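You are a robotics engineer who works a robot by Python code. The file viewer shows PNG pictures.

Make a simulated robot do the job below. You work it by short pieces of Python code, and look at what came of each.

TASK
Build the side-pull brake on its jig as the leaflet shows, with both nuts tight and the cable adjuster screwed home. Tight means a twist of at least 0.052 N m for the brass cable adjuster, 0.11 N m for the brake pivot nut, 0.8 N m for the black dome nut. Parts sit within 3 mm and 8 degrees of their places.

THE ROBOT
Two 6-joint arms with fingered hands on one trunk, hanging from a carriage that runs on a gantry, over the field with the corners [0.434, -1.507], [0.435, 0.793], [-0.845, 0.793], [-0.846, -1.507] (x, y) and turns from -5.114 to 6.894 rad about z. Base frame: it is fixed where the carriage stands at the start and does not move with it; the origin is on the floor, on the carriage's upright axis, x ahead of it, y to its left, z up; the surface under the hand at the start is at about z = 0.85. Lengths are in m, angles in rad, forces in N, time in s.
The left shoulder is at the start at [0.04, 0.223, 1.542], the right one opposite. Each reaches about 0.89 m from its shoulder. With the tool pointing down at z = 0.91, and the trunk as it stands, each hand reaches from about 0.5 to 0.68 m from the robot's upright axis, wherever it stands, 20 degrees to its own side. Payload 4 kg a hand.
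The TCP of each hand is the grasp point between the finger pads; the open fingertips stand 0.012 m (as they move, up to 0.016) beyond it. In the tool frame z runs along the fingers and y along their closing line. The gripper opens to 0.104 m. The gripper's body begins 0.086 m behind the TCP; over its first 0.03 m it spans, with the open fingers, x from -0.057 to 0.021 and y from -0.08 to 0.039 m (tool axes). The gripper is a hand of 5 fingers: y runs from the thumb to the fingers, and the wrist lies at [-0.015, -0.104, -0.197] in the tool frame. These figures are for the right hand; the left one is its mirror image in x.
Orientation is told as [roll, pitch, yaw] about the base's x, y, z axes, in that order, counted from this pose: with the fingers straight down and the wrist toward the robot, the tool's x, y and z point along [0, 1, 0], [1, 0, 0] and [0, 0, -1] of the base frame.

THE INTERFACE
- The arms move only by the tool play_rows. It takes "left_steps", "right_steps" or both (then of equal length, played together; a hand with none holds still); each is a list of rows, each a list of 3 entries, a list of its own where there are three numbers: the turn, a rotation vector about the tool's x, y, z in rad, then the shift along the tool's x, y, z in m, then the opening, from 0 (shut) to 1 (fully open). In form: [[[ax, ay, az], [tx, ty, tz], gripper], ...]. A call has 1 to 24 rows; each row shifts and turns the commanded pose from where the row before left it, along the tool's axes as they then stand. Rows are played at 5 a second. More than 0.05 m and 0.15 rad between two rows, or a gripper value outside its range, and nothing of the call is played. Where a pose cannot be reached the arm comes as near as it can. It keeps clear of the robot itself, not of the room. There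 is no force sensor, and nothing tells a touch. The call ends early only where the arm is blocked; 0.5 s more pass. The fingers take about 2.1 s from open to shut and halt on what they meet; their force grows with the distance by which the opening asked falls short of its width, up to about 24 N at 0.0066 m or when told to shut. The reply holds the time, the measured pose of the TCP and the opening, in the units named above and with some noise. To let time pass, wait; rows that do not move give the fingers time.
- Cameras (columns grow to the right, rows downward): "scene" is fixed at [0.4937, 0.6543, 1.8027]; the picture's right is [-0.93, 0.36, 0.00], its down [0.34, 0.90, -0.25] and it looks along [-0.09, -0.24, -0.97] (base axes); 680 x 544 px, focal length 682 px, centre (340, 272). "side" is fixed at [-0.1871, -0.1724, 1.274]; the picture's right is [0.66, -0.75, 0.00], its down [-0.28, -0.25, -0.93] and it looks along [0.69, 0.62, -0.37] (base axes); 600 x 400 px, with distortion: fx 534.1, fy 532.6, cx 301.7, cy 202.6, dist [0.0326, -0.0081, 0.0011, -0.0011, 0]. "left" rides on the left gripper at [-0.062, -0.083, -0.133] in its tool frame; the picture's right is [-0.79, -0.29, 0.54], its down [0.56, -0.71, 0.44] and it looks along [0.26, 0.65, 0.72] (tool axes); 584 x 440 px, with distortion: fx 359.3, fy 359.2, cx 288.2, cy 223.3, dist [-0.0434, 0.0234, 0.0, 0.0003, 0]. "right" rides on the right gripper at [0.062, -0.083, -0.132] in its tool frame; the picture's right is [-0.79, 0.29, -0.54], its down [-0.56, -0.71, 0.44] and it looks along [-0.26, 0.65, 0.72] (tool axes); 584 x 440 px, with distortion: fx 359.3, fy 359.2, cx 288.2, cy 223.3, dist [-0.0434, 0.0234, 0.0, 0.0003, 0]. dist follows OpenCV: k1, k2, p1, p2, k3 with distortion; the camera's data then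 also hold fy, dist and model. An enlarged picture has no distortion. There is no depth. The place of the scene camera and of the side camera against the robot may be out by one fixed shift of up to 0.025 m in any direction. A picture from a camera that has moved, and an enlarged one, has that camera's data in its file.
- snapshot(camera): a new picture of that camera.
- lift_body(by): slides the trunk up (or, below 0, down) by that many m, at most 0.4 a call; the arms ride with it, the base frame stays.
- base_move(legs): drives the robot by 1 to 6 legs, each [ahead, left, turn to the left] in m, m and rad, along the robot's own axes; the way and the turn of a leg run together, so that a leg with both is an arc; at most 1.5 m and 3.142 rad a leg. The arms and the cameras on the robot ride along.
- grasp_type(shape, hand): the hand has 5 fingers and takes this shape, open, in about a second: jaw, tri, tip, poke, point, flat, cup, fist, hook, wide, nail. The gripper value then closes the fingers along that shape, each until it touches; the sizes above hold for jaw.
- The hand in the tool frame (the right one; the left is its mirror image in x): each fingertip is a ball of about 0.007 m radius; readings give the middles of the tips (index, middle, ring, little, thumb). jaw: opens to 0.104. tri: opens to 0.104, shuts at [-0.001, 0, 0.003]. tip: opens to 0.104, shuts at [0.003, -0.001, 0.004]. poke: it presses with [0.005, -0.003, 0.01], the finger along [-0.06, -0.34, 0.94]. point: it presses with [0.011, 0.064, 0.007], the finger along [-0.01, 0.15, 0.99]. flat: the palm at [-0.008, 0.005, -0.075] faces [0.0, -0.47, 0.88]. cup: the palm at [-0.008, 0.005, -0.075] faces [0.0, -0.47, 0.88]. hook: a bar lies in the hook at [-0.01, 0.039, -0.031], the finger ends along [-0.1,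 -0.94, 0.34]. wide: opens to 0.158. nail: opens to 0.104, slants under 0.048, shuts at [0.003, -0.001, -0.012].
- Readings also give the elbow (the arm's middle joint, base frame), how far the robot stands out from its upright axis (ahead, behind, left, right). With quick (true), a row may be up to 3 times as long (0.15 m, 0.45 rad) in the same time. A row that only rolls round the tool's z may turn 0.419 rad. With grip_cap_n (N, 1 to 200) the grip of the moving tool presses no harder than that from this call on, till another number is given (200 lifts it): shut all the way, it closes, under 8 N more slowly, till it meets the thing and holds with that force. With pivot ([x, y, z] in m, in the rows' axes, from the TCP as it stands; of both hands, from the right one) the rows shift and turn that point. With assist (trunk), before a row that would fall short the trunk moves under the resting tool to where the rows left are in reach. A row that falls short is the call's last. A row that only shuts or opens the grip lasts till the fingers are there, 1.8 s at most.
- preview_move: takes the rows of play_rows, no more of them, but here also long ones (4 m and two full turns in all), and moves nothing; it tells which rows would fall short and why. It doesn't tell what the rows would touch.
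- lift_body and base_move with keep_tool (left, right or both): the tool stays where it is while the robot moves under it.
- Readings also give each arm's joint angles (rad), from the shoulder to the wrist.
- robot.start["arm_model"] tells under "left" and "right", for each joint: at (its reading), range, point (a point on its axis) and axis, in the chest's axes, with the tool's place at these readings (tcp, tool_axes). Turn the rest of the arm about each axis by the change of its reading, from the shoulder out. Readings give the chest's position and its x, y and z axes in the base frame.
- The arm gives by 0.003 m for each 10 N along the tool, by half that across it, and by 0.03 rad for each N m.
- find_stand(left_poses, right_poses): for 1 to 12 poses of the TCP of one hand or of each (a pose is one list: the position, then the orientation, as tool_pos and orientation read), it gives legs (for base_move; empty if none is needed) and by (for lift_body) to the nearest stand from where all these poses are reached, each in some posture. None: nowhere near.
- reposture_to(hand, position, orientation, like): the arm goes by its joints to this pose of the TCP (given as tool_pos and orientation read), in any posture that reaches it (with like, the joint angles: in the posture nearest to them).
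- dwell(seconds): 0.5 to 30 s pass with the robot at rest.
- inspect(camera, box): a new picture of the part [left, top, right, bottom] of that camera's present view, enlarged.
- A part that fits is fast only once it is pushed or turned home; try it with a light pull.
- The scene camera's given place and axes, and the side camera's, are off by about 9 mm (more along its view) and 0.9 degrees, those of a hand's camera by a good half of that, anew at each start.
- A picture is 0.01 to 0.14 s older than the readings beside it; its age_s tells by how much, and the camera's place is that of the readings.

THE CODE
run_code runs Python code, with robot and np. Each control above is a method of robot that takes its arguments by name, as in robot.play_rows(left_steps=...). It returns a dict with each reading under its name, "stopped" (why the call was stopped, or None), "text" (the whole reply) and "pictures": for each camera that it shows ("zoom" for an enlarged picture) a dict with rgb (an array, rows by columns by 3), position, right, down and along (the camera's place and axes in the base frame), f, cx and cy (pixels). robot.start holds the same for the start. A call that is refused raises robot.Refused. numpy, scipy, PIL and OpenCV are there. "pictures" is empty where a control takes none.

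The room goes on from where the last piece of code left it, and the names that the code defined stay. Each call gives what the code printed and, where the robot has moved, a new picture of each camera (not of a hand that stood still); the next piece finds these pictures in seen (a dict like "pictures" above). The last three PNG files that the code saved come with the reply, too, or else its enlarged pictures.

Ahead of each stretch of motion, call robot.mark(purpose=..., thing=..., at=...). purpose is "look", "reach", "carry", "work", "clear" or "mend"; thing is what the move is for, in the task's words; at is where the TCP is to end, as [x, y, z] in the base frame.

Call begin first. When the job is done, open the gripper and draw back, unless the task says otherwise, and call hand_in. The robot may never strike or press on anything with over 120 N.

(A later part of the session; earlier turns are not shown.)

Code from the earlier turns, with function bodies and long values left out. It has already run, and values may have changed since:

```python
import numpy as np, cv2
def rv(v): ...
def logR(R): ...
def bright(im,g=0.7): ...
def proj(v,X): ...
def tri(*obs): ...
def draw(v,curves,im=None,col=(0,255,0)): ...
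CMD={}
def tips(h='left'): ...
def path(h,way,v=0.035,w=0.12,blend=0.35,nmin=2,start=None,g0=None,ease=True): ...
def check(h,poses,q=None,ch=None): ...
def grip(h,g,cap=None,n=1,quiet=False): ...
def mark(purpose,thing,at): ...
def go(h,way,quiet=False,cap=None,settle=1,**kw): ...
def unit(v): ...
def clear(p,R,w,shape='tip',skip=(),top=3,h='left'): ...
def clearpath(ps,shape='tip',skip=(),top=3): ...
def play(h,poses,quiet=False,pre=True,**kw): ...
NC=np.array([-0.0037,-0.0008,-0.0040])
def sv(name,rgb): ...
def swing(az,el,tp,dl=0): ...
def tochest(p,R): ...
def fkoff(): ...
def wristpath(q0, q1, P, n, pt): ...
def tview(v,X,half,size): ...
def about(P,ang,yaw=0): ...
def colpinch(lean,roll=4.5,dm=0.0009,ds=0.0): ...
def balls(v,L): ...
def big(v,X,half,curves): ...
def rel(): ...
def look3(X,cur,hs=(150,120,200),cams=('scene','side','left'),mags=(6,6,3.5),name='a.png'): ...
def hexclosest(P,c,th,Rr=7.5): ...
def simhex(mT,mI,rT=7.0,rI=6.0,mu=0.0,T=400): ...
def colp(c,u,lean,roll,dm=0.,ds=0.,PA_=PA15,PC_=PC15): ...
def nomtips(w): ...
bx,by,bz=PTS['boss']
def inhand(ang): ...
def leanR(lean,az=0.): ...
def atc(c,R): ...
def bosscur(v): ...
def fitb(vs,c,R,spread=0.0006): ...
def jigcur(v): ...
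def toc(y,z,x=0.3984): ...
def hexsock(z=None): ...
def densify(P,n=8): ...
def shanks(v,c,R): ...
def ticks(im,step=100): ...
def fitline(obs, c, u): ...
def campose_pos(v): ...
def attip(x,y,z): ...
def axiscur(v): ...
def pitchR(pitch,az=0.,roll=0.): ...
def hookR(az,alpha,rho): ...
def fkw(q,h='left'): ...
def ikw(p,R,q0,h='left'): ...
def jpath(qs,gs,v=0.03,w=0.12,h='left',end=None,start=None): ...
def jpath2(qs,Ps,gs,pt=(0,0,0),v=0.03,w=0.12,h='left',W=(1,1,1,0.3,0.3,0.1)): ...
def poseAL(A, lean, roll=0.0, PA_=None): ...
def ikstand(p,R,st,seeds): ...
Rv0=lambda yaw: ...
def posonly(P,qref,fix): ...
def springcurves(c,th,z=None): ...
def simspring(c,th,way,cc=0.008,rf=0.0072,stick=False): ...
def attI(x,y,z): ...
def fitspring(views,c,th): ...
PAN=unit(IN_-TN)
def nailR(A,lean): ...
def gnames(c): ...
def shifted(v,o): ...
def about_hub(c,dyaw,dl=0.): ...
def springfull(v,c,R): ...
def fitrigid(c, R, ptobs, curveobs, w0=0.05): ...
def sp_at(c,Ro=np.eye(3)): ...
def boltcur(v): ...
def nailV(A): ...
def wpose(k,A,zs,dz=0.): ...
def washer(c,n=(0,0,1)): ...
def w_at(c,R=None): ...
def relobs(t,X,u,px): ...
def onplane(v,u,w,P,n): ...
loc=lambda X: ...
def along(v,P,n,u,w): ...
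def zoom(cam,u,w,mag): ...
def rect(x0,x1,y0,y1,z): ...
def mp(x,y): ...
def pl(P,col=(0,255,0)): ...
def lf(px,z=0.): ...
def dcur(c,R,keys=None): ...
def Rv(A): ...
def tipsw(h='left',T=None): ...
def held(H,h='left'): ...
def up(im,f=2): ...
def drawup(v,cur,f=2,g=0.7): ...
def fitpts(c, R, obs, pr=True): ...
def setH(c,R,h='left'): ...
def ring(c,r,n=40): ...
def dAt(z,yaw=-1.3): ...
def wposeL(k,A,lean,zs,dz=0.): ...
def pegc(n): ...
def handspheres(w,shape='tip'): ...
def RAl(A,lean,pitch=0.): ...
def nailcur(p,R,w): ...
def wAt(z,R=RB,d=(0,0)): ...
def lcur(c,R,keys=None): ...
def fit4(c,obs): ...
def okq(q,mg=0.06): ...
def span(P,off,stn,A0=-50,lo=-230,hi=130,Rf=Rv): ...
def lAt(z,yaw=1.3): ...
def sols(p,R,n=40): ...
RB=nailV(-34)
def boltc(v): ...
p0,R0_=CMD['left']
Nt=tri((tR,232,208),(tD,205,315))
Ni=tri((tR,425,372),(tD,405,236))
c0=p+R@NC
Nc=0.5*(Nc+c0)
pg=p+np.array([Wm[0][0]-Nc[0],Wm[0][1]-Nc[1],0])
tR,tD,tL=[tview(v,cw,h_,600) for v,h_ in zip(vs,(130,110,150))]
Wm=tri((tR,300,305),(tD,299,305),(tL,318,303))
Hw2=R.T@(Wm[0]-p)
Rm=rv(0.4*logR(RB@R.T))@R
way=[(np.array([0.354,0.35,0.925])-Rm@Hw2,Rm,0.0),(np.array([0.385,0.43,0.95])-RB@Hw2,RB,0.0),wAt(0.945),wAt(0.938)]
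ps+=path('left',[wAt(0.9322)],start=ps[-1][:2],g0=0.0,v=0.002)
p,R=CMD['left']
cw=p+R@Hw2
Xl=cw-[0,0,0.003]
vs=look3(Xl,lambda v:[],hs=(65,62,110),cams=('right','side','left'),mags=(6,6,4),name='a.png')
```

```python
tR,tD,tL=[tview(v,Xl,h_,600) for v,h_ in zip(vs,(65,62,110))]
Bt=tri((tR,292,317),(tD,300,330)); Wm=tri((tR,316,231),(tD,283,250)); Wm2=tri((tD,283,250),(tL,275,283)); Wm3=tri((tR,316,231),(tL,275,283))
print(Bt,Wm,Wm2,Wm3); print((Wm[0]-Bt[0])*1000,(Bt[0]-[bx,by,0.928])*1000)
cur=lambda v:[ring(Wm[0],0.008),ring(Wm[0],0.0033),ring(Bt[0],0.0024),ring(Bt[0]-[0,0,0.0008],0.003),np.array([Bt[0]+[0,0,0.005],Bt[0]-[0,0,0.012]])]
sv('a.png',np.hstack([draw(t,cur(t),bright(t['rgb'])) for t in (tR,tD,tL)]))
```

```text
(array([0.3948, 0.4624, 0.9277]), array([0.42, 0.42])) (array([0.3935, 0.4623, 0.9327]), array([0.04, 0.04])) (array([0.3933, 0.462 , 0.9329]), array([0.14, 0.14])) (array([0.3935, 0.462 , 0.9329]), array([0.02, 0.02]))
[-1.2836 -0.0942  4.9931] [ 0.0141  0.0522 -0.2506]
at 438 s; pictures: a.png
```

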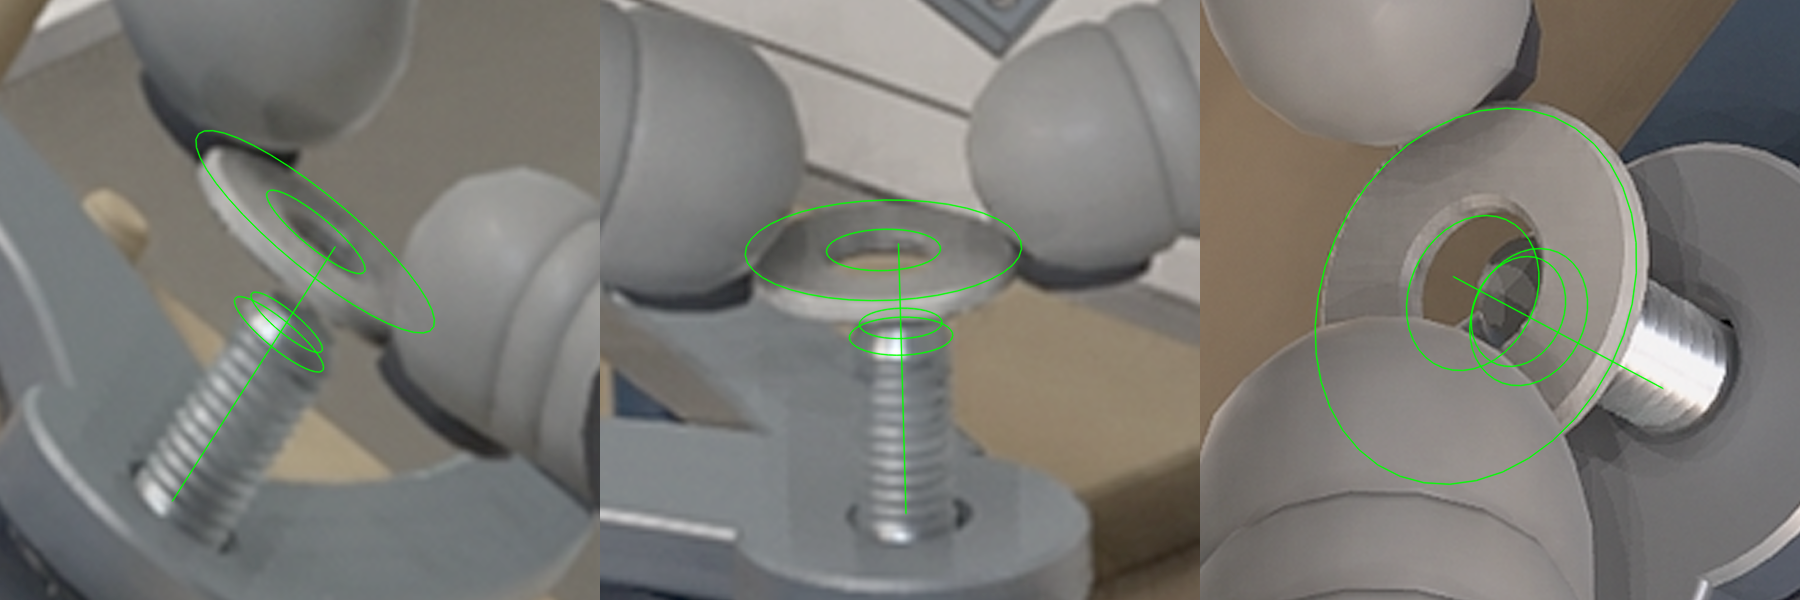

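```python
dd=(0.0011,0.0001)
r=go('left',[wAt(0.9298,d=dd)],v=0.001,settle=2)
Xl=np.array([bx,by,0.928])
def chk(cur=lambda v:[],hs=(65,62,110),X=None,name='a.png'):
    global tR,tD,tL,vs
    X=Xl if X is None else X
    vs=look3(X,cur,hs=hs,cams=('right','side','left'),mags=(6,6,4),name=name); tR,tD,tL=[tview(v,X,h_,600) for v,h_ in zip(vs,hs)]
chk(lambda v:[ring([bx,by,0.9303],0.008),np.array([[bx,by,0.934],[bx,by,0.916]])])
```

```text
left199 t 439.0 cmd [0.4006 0.4647 0.9237] rpy [ -0.2   0.2 -23.3] w 0.0065 | read-cmd [-0.9 -0.   0.5] fk-cmd [-0.3 -1.5  0.4] rot [-2.  4. -1.]
at 439 s; pictures: scene, side, a.png
```

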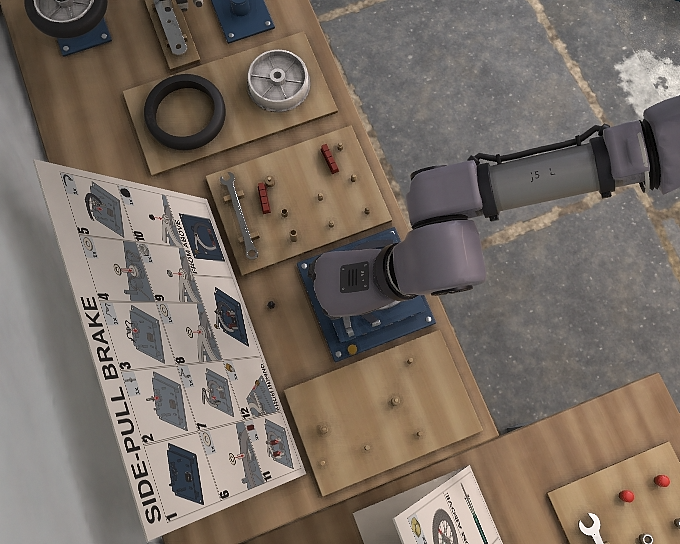

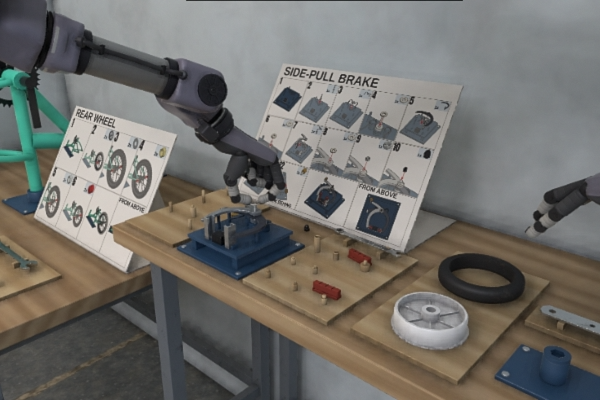

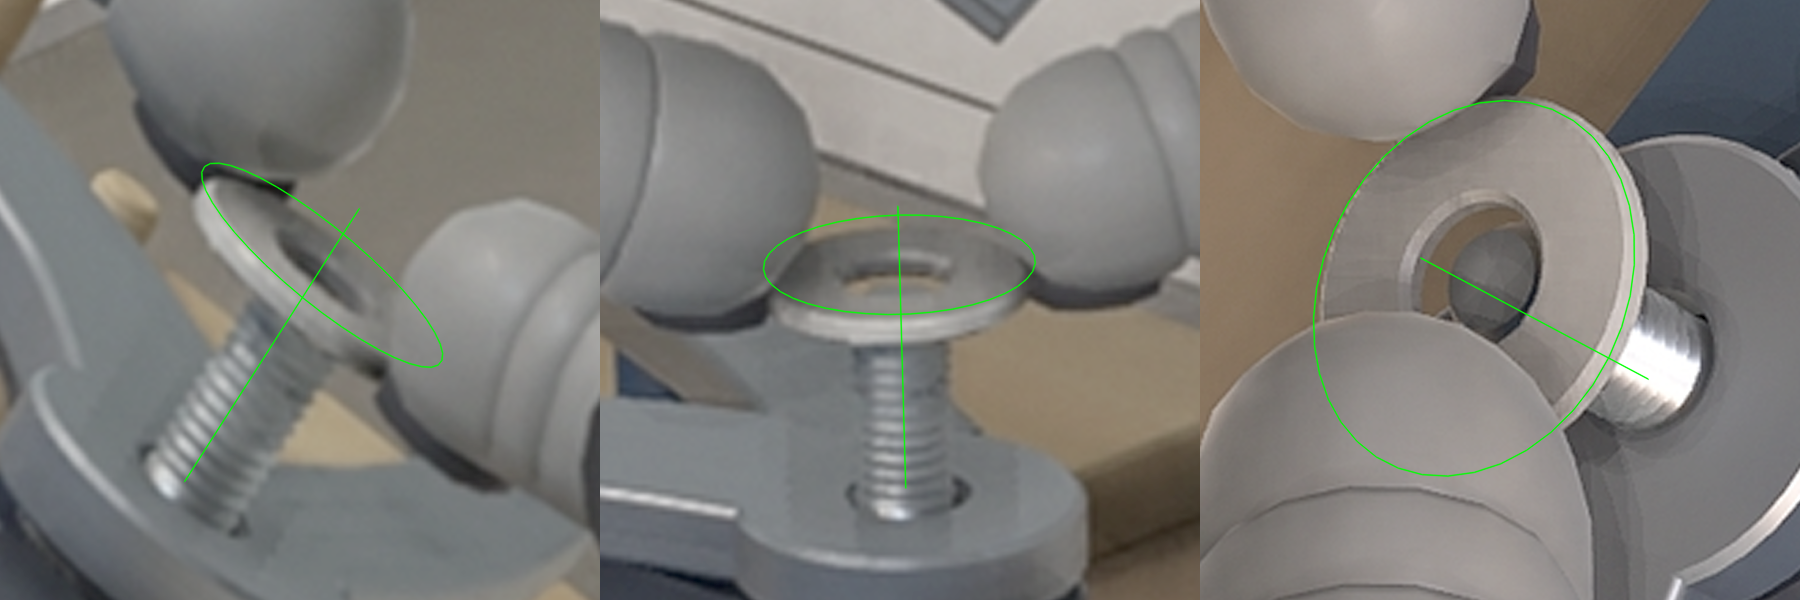

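```python
r=go('left',[wAt(0.9258,d=dd)],v=0.001,settle=1)
chk(lambda v:[ring([bx,by,0.9258],0.008)],X=np.array([bx,by,0.925]))
```

```text
left200 t 441.1 cmd [0.4006 0.4647 0.9197] rpy [ -0.2   0.1 -23.4] w 0.0011 | read-cmd [ 0.7  1.8 -0.6] fk-cmd [ 0.5 -1.4  1.3] rot [-2.  2. -3.]
at 441 s; pictures: scene, left, side, a.png
```

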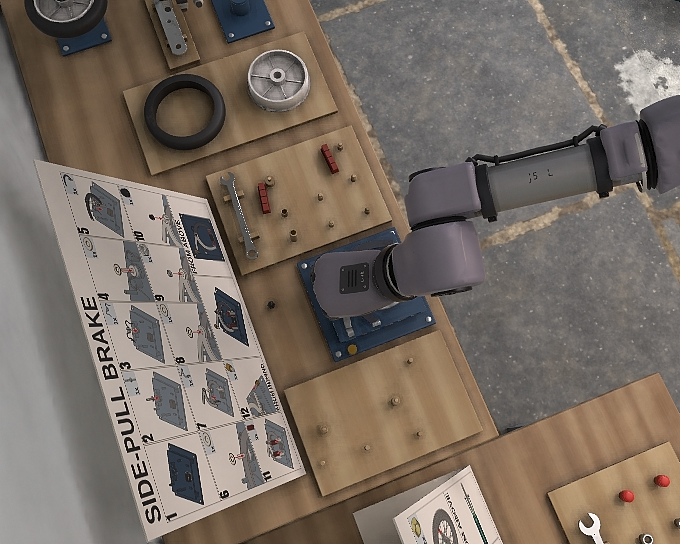

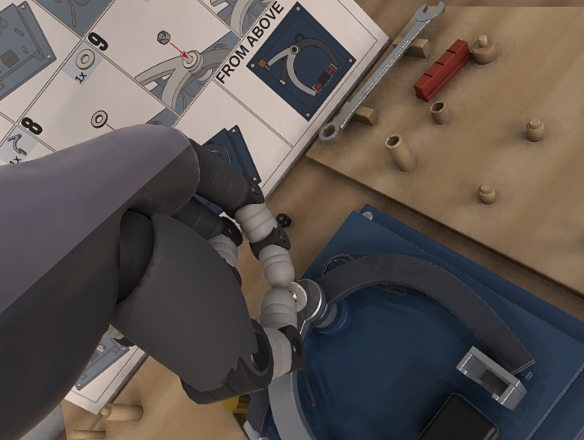

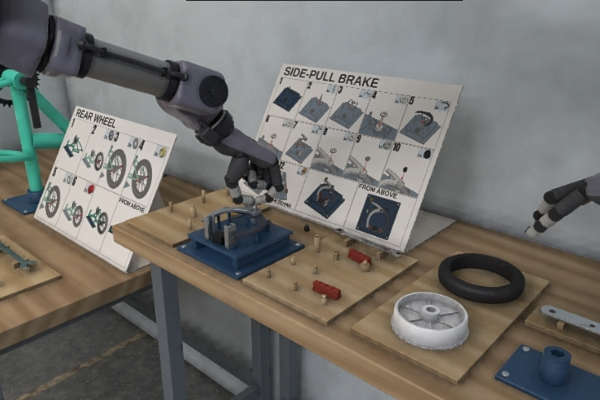

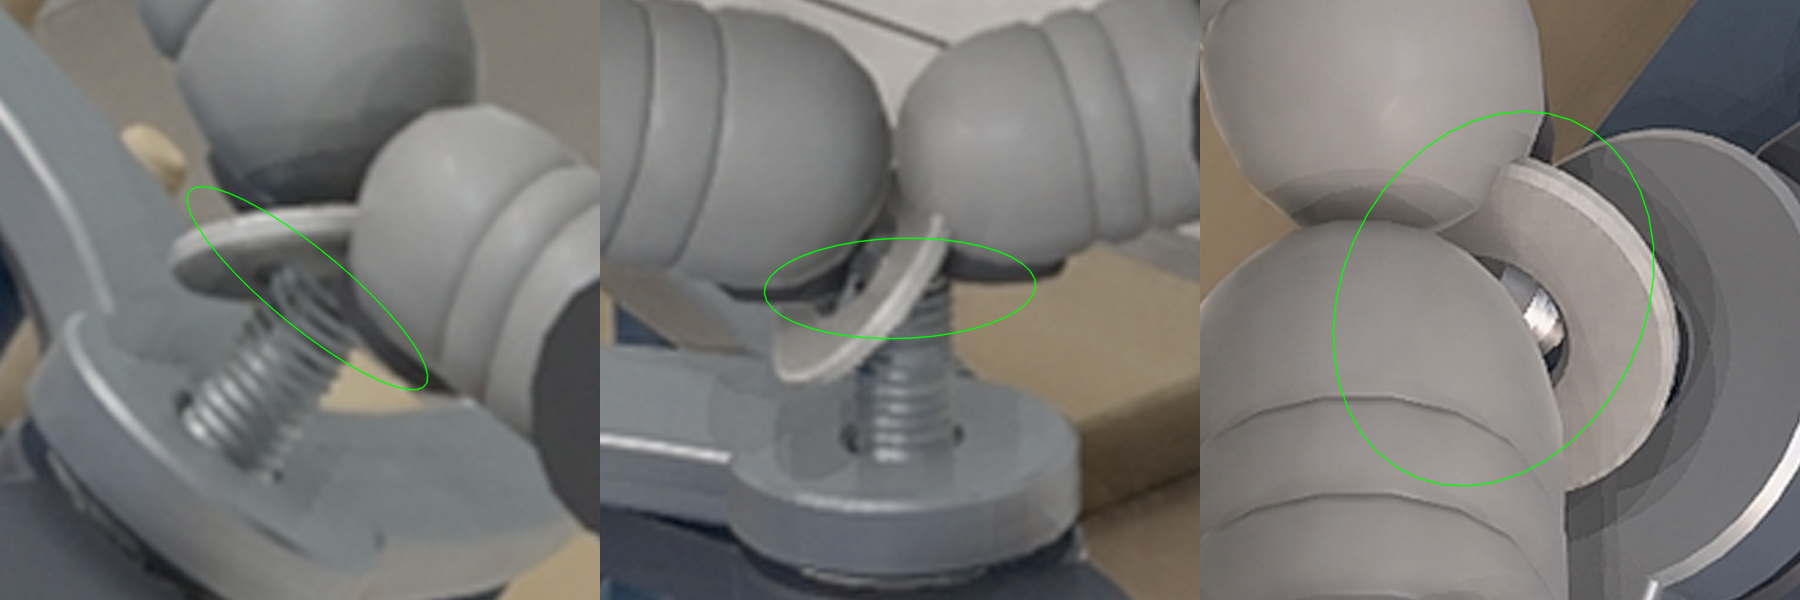

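```python
p0,R0_=CMD['left']
mark('mend','washer',p0+[0,0,0.02])
ps=path('left',[(p0+[0,0,0.004],R0_,0.0)],v=0.0008); r=play('left',ps+[ps[-1]]*2)
print(tips('left'))
chk(X=np.array([bx,by,0.927]),hs=(75,72,120))
```

```text
left201 t 443.3 cmd [0.4006 0.4647 0.9237] rpy [ -0.2   0.2 -23.4] w 0.0005 | read-cmd [-0.2  0.8 -1.6] fk-cmd [ 0.2 -0.3 -0.5] rot [-2.  4. -3.] 
[[-0.0067  0.0003 -0.0128]
 [ 0.0097 -0.0037 -0.0568]
 [ 0.0266 -0.0048 -0.064 ]
 [ 0.0425 -0.0082 -0.0686]
 [ 0.0002 -0.0065 -0.0135]]
at 443 s; pictures: scene, side, a.png
```

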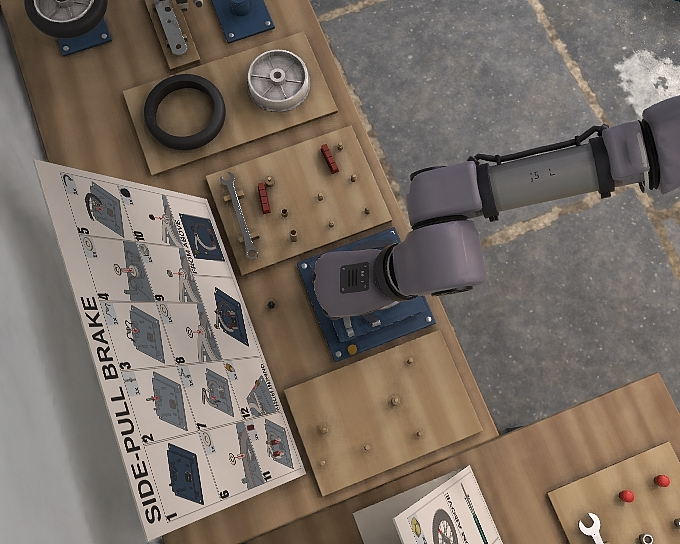

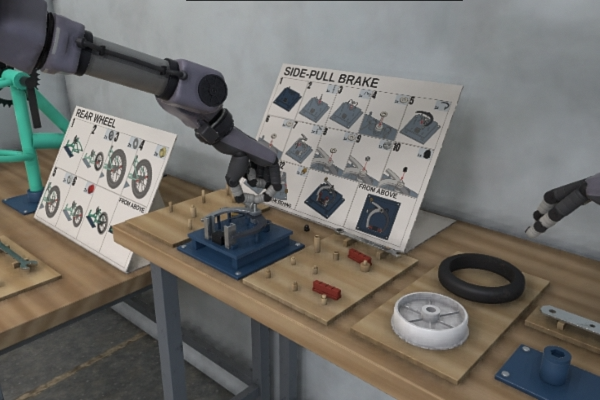

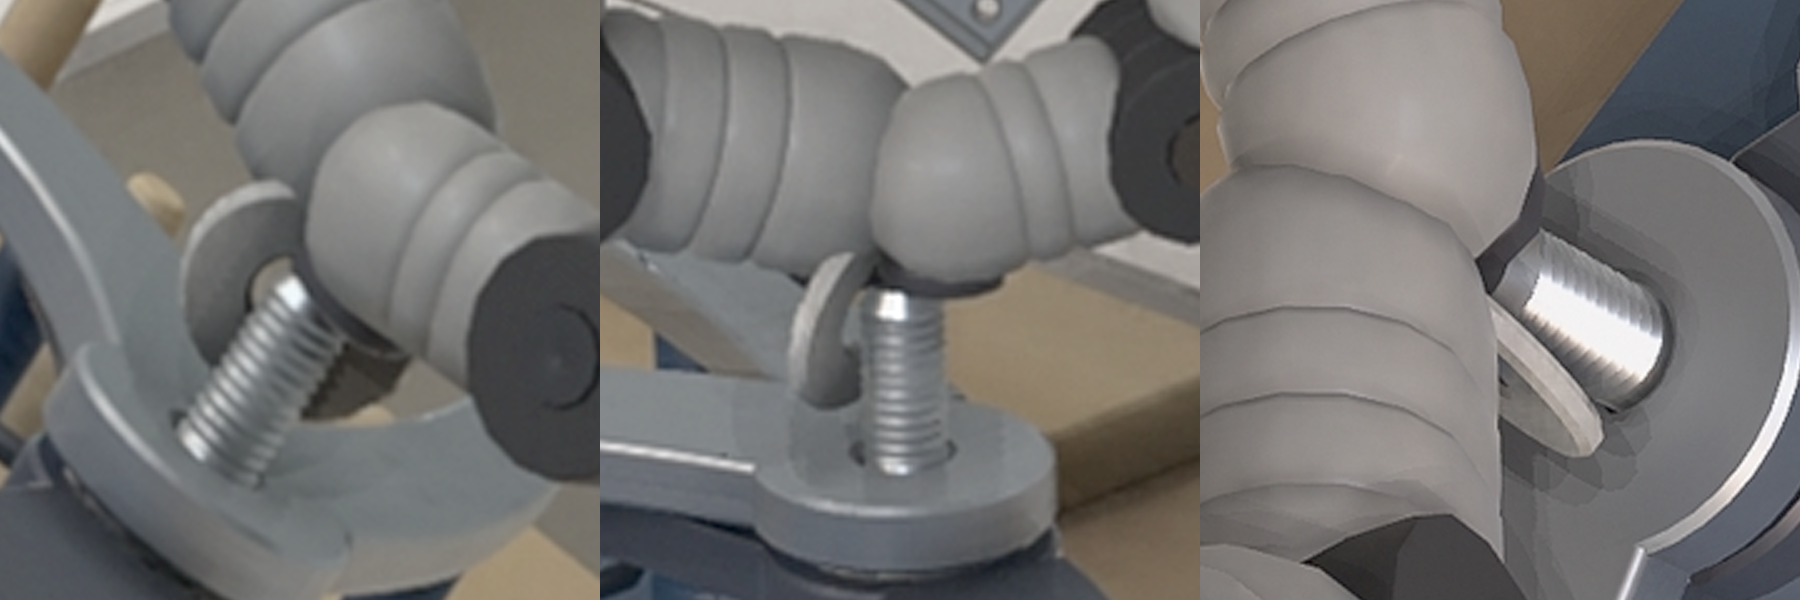

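```python
p0,R0_=CMD['left']
ps=path('left',[(p0+[0,0,0.0025],R0_,0.0)],v=0.0008); r=play('left',ps+[ps[-1]])
print(tips('left'))
chk(X=np.array([bx,by,0.927]),hs=(75,72,120))
```

```text
left202 t 444.8 cmd [0.4006 0.4647 0.9262] rpy [ -0.2   0.2 -23.4] w 0.0005 | read-cmd [-0.5 -0.1 -0.9] fk-cmd [ 0.5 -1.2  0.6] rot [-2.  4. -3.] 
[[-0.0067  0.0003 -0.0128]
 [ 0.0097 -0.0037 -0.0568]
 [ 0.0266 -0.0048 -0.064 ]
 [ 0.0425 -0.0082 -0.0686]
 [ 0.001  -0.0064 -0.0135]]
at 445 s; pictures: scene, left, side, a.png
```

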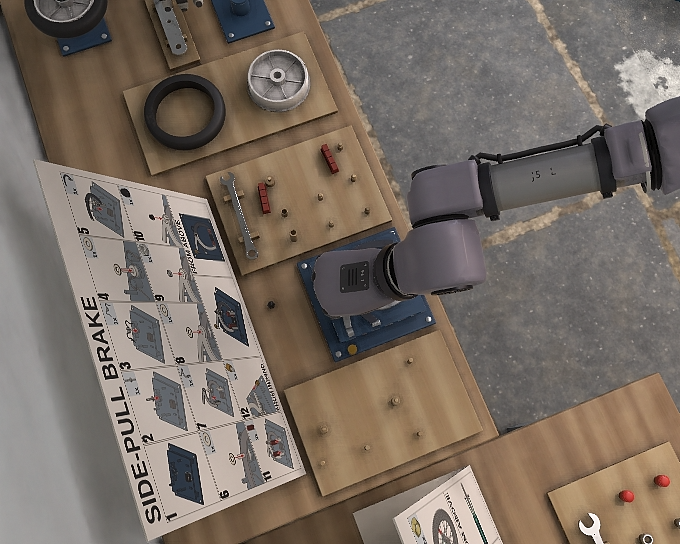

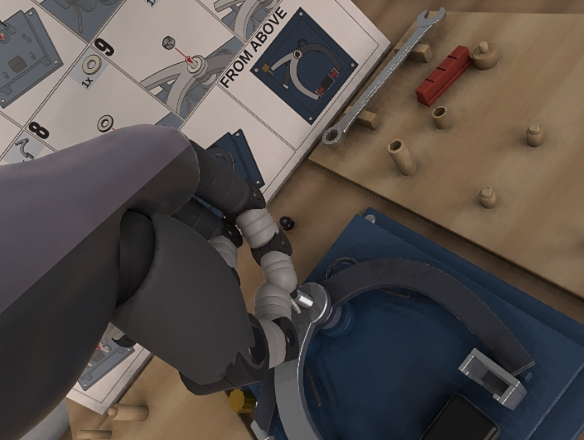

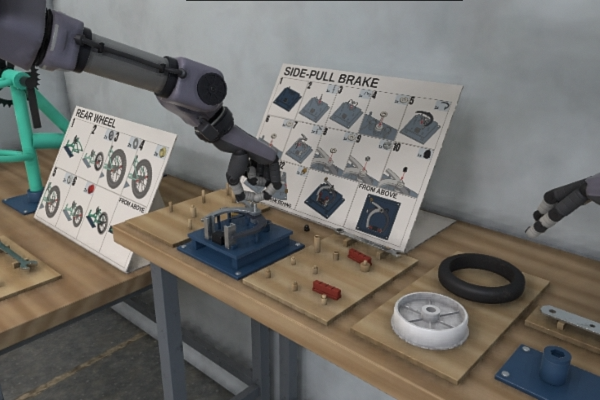

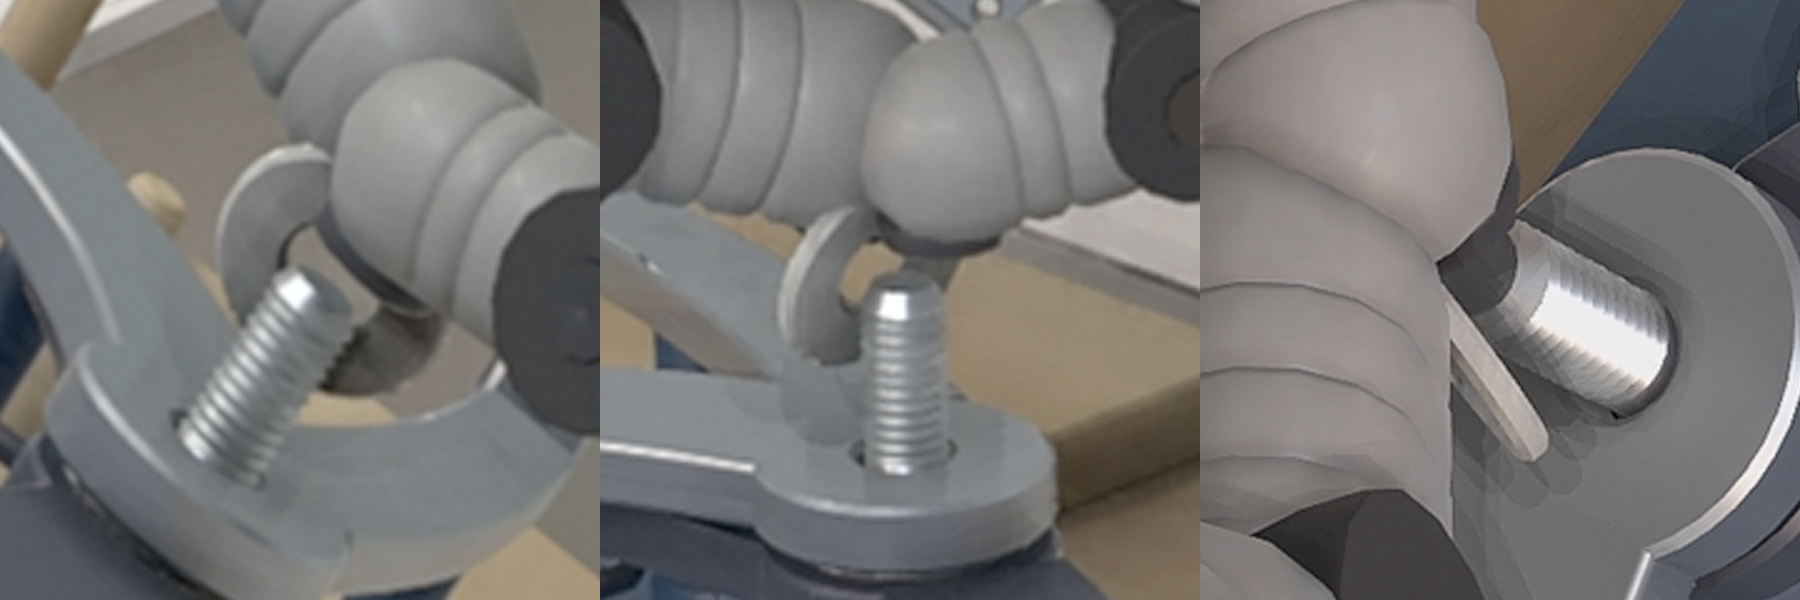

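```python
import time
Xl=np.array([bx,by+0.003,0.929])
chk(lambda v:[],X=Xl)
print(Hw2, RB, NC, PAN)
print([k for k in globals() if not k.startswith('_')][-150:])
```

```text
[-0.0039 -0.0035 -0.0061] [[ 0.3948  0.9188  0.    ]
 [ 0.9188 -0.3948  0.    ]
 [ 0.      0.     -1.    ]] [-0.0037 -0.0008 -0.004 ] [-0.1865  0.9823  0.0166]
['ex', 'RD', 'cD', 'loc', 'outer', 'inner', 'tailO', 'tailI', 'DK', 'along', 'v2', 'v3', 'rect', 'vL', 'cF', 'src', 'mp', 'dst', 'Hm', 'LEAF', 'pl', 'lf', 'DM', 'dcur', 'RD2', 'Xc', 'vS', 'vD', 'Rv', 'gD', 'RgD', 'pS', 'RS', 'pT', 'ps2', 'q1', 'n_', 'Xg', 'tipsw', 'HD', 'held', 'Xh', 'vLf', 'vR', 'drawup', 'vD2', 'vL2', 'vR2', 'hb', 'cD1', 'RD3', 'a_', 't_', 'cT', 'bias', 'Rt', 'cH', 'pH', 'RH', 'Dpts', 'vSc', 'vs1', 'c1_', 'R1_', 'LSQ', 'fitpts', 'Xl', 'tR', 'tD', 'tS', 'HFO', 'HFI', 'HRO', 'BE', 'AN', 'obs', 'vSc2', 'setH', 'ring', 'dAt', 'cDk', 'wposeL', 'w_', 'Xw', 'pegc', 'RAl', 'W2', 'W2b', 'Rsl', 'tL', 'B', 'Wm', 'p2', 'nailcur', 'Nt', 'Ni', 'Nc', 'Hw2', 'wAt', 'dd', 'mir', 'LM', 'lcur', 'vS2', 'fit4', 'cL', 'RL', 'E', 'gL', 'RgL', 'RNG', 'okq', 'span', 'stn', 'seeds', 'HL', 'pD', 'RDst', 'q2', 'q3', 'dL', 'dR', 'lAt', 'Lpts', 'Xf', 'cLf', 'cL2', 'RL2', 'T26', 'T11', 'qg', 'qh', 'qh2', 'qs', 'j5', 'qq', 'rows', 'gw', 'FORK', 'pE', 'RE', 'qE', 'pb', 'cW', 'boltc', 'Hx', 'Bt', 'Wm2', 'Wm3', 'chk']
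at 445 s; pictures: a.png
```

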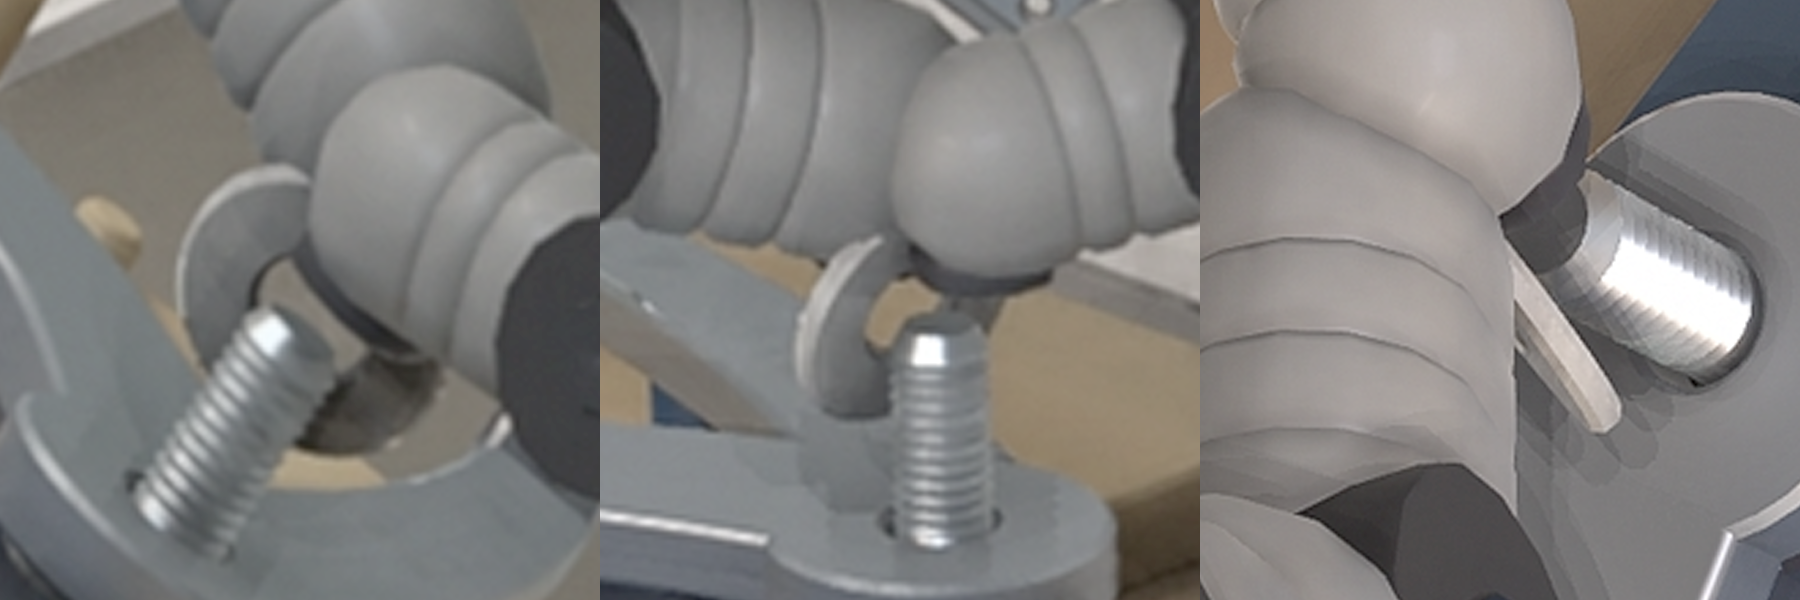

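```python
p0=CMD['left'][0].copy()
mark('mend','third washer',p0+[-0.008,0.0,0.024])
r=go('left',[(p0+[0,0.001,0.008],RB,0.0),(p0+[-0.002,0.001,0.018],RB,0.0),(p0+[-0.008,-0.004,0.024],RB,0.0)],v=0.008,cap=5)
Xw=CMD['left'][0]+RB@Hw2+[0,0.003,-0.002]
chk(lambda v:[],X=Xw)
```

```text
left203 t 446.3 cmd [0.3926 0.4607 0.9502] rpy [ -0.1   0.2 -23.3] w 0.0005 | read-cmd [-1.4 -0.1 -1.4] fk-cmd [-0.6 -1.1 -0.9] rot [-1.  4. -1.]
at 446 s; pictures: scene, left, side, a.png
```

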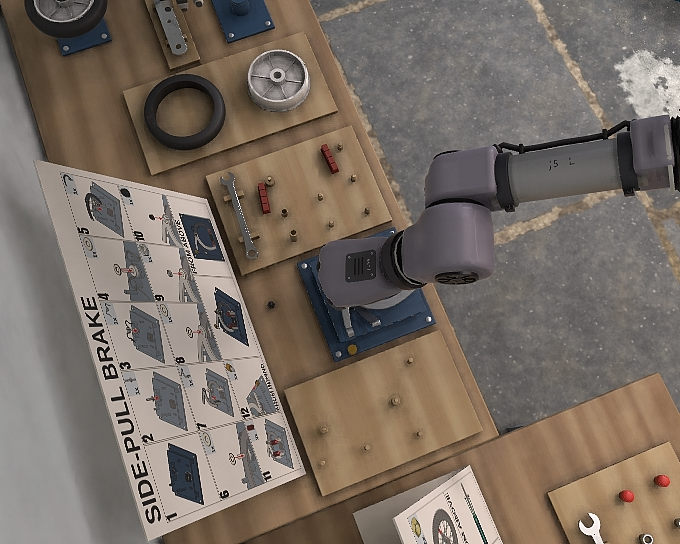

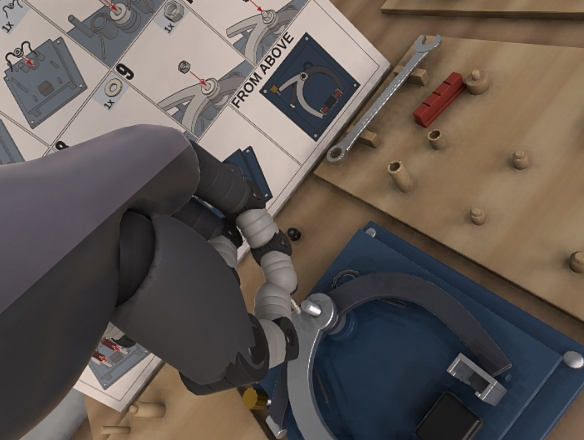

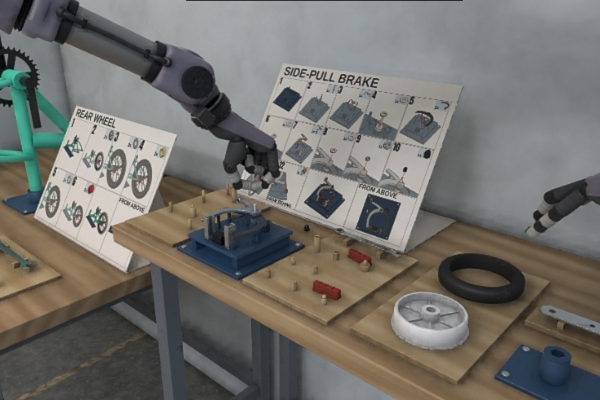

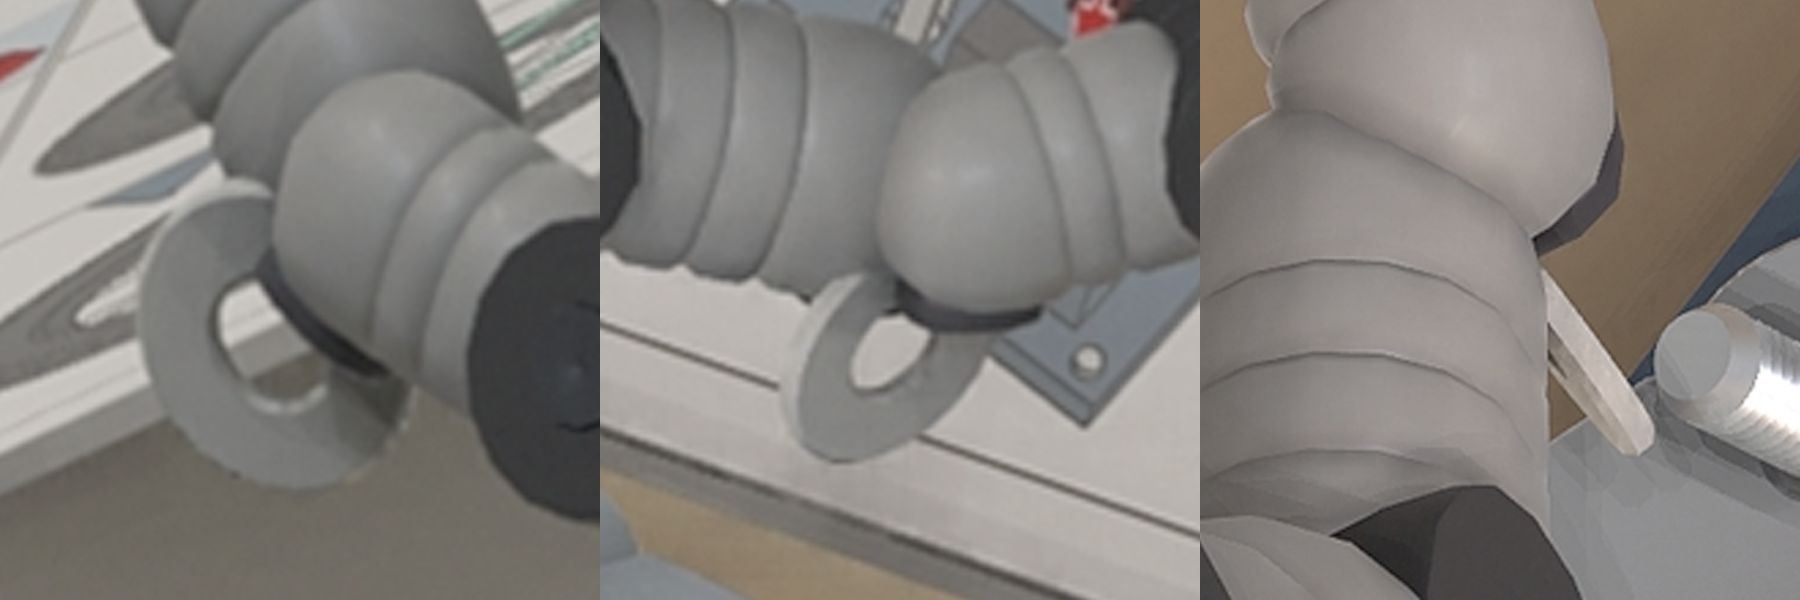

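```python
from scipy.optimize import least_squares
def rayof(v,u,w):
    d=np.array(v['along'])+np.array(v['right'])*(u-v['cx'])/v['f']+np.array(v['down'])*(w-v['cy'])/v['f']
    return np.array(v['position']),d/np.linalg.norm(d)
print({k:(np.round(x,3) if k!='rgb' else x.shape) for k,x in tR.items() if k in('position','f','cx','cy','rgb')})
def fitcirc(obs,c0,n0,radii):
    def res(x):
        c=x[:3]; n=unit(n0+np.cross(n0,[1,0,0])*x[3]+np.cross(n0,np.cross(n0,[1,0,0]))*x[4]); out=[]
        for v,u,w,k in obs:
            o,d=rayof(v,u,w); t=((c-o)@n)/(d@n); P=o+t*d
            out.append((np.linalg.norm(P-c)-x[5+k])*1000*abs(d@n)**0.5)
        return out
    s=least_squares(res,np.r_[c0,0,0,radii],x_scale=[.001]*3+[.1,.1]+[.001]*len(radii))
    x=s.x; n=unit(n0+np.cross(n0,[1,0,0])*x[3]+np.cross(n0,np.cross(n0,[1,0,0]))*x[4])
    return x[:3],n,x[5:],np.round(s.fun,2)
ob=[(tR,145,310,0),(tR,180,222,0),(tR,240,195,0),(tR,300,488,0),(tR,200,445,0),(tR,400,430,0),(tR,215,320,1),(tR,240,283,1),(tR,240,385,1),(tR,290,415,1),(tR,335,392,1)]
ob+=[(tD,u-600,w,k) for u,w,k in [(800,400,0),(822,325,0),(845,462,0),(900,445,0),(950,400,0),(985,345,0),(852,372,1),(870,330,1),(895,318,1),(930,335,1),(900,382,1),(870,395,1)]]
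cw,nw,rr,rs=fitcirc(ob,Xw,unit(np.array([0,-0.9,-0.4])),[0.007,0.0033])
print(cw,nw,rr,rs, 'tilt',np.degrees(np.arccos(abs(nw[2]))), 'az',np.degrees(np.arctan2(nw[1],nw[0])))
print('in tool',RB.T@(cw-CMD['left'][0]),RB.T@nw)
```

```text
{'position': array([ 0.369, -0.133,  1.082]), 'f': np.float64(9738.0), 'cx': np.float64(1369.321), 'cy': np.float64(5635.007), 'rgb': (600, 600, 3)}
[0.3921 0.4573 0.9537] [ 0.0899 -0.9574 -0.2746] [0.0081 0.004 ] [ 0.53  0.09 -0.59  0.59  0.99 -0.9   0.81 -0.01  0.93  0.81 -0.33 -0.4   0.7  -1.72 -0.94  0.24  1.2  -0.51  0.39  0.13  0.27 -1.24 -1.96] tilt 74.0641974661034 az -84.63444654376529
in tool [-0.0033  0.0009 -0.0035] [-0.8441  0.4605  0.2746]
at 446 s; pictures: none, as the robot has not moved
```

```python
def circ3(c,n,r,k=48):
    a=unit(np.cross(n,[0.3,0.2,1.])); b=np.cross(n,a); t=np.linspace(0,2*np.pi,k)
    return c+r*(np.outer(np.cos(t),a)+np.outer(np.sin(t),b))
def fitcirc2(obs,c0,n0,radii,freer=False):
    def mk(x): return x[:3],unit(n0+np.cross(n0,[1,0,0.1])*x[3]+np.cross(n0,np.cross(n0,[1,0,0.1]))*x[4])
    def res(x):
        c,n=mk(x); out=[]; rr=x[5:] if freer else radii
        cache={}
        for v,u,w,k in obs:
            key=(id(v),k)
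            if key not in cache: cache[key]=np.array([proj(v,P) for P in circ3(c,n,rr[k],360)])
            out.append(np.min(np.hypot(*(cache[key]-[u,w]).T)))
        return out
    s=least_squares(res,np.r_[c0,0,0,radii if freer else []],x_scale=[.001]*3+[.1,.1]+([.001]*len(radii) if freer else []),diff_step=None)
    return mk(s.x)+(s.x[5:],np.round(s.fun,0))
c0,_=tri((tR,278,345),(tD,290,358))
print(c0,_)
cw,nw,rr,rs=fitcirc2(ob,c0,unit(np.array([0,-0.9,-0.4])),[0.007,0.0033],True)
print(cw,nw,rr,rs,'tilt',np.degrees(np.arccos(abs(nw[2]))), 'az',np.degrees(np.arctan2(nw[1],nw[0])))
sv('a.png',np.hstack([draw(v,[circ3(cw,nw,rr[0]),circ3(cw,nw,rr[1])]) for v in (tR,tD,tL)]))
```

```text
[0.388  0.4626 0.951 ] [0.54 0.54]
[0.3881 0.4618 0.9515] [-0.0001 -0.949  -0.3153] [0.0078 0.0035] [ 7.  0.  4.  3.  3.  2.  1.  3.  4.  3.  6.  1.  1.  6.  5.  3.  1.  3.  1. 12. 11.  3.  2.] tilt 71.62051513163644 az -90.00853843172943
at 446 s; pictures: a.png
```

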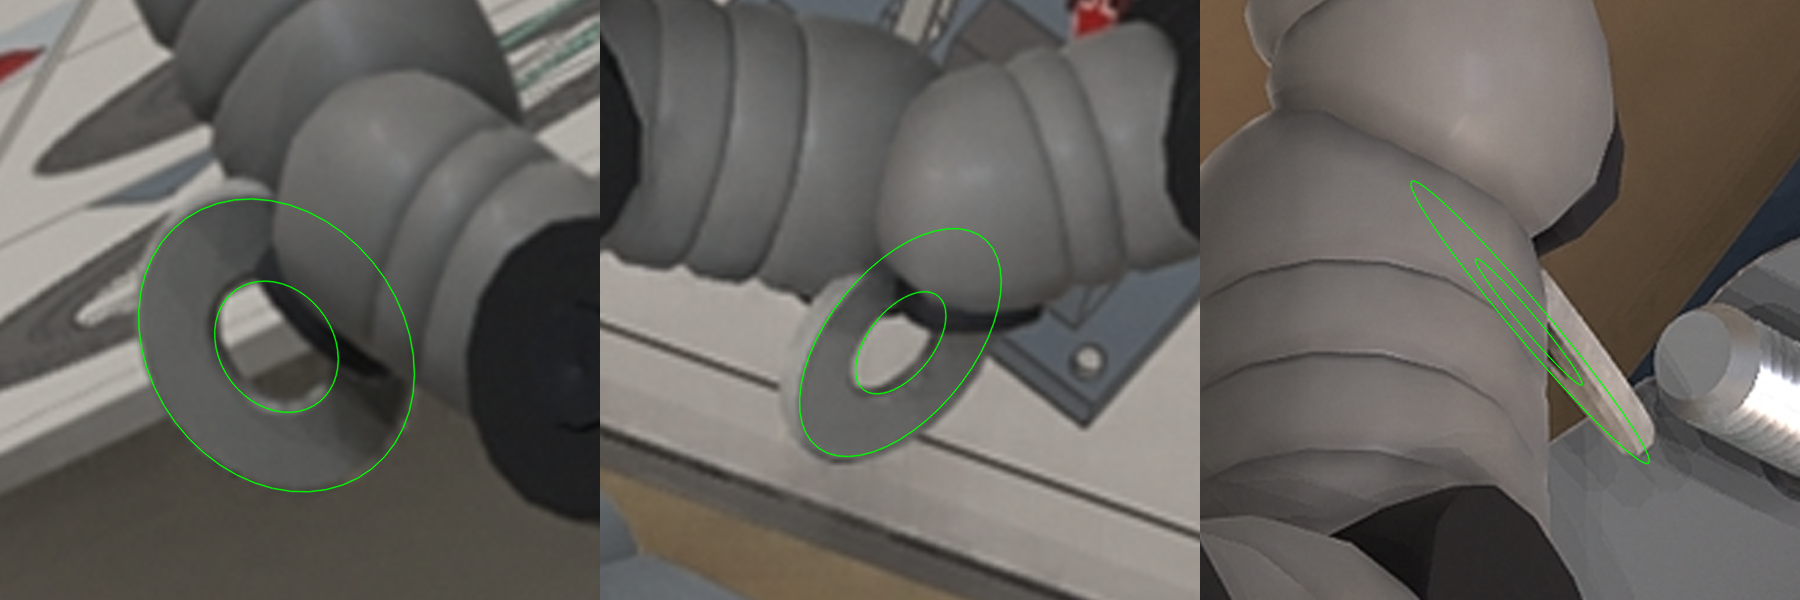

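```python
cw2=cw-nw*0.0007
dn=unit(np.cross(nw,np.cross(nw,[0,0,1.]))); dn=dn if dn[2]<0 else -dn
low=cw+dn*0.0078
Hlow=RB.T@(low-CMD['left'][0]); Hfall=RB.T@unit(nw*[1,1,0])
RT=nailV(-12)
spot=np.array([0.349,0.336,0.8585])
lowT=spot-(RT@Hfall)*0.0075
pT=lowT-RT@Hlow
print(Hlow,lowT,pT,RT@Hfall)
way=[(np.array([0.375,0.41,0.950]),nailV(-26),0.0),(np.array([pT[0]+0.002,pT[1]+0.012,0.915]),RT,0.0),(pT+[0,0,0.012],RT,0.0),(pT+[0,0,0.004],RT,0.0)]
ps=path('left',way,v=0.016)
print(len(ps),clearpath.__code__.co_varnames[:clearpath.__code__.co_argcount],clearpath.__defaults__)
print(clearpath(ps,'nail'))
print(check('left',ps))
print(clear(pT,RT,0.027,'nail'))
```

```text
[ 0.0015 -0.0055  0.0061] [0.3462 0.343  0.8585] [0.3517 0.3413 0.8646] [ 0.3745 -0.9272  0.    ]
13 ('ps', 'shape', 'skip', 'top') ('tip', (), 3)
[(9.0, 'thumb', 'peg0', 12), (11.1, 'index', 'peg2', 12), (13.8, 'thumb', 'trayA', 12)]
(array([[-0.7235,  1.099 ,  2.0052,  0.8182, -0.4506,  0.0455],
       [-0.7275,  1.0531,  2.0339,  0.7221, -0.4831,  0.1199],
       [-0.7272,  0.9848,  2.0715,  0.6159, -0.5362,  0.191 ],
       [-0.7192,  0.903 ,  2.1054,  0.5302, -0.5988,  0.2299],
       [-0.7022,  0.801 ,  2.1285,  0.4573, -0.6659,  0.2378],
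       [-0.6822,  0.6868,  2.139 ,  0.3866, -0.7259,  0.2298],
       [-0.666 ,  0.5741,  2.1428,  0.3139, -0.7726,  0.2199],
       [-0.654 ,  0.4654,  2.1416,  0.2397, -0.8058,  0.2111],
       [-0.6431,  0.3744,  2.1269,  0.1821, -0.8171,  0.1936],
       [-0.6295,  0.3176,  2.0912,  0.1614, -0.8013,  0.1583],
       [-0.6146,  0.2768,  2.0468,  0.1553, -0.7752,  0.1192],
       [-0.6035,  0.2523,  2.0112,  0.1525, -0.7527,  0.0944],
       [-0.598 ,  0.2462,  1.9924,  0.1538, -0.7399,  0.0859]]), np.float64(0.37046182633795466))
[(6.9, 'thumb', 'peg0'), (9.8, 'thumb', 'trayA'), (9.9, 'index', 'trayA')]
at 446 s; pictures: none, as the robot has not moved
```

```python
mark('mend','third washer',pT+[0,0,0.004])
r=go('left',way,v=0.014,cap=5,settle=2)
Xt=lowT+[0,-0.002,0.008]
chk(lambda v:[circ3(CMD['left'][0]+RT@(RB.T@(cw-np.array([0.3926,0.4607,0.9502]))),RT@RB.T@nw,0.0078),ring(lowT,0.001)],X=Xt,hs=(90,75,120))
```

```text
left204 t 449.8 cmd [0.3517 0.3413 0.8686] rpy [-0.1 -0.1 -1.3] w 0.0005 | read-cmd [ 0.4 -0.  -1.9] fk-cmd [-0.4 -1.7 -1.4] rot [-2. -1. -0.]
at 450 s; pictures: scene, left, side, a.png
```

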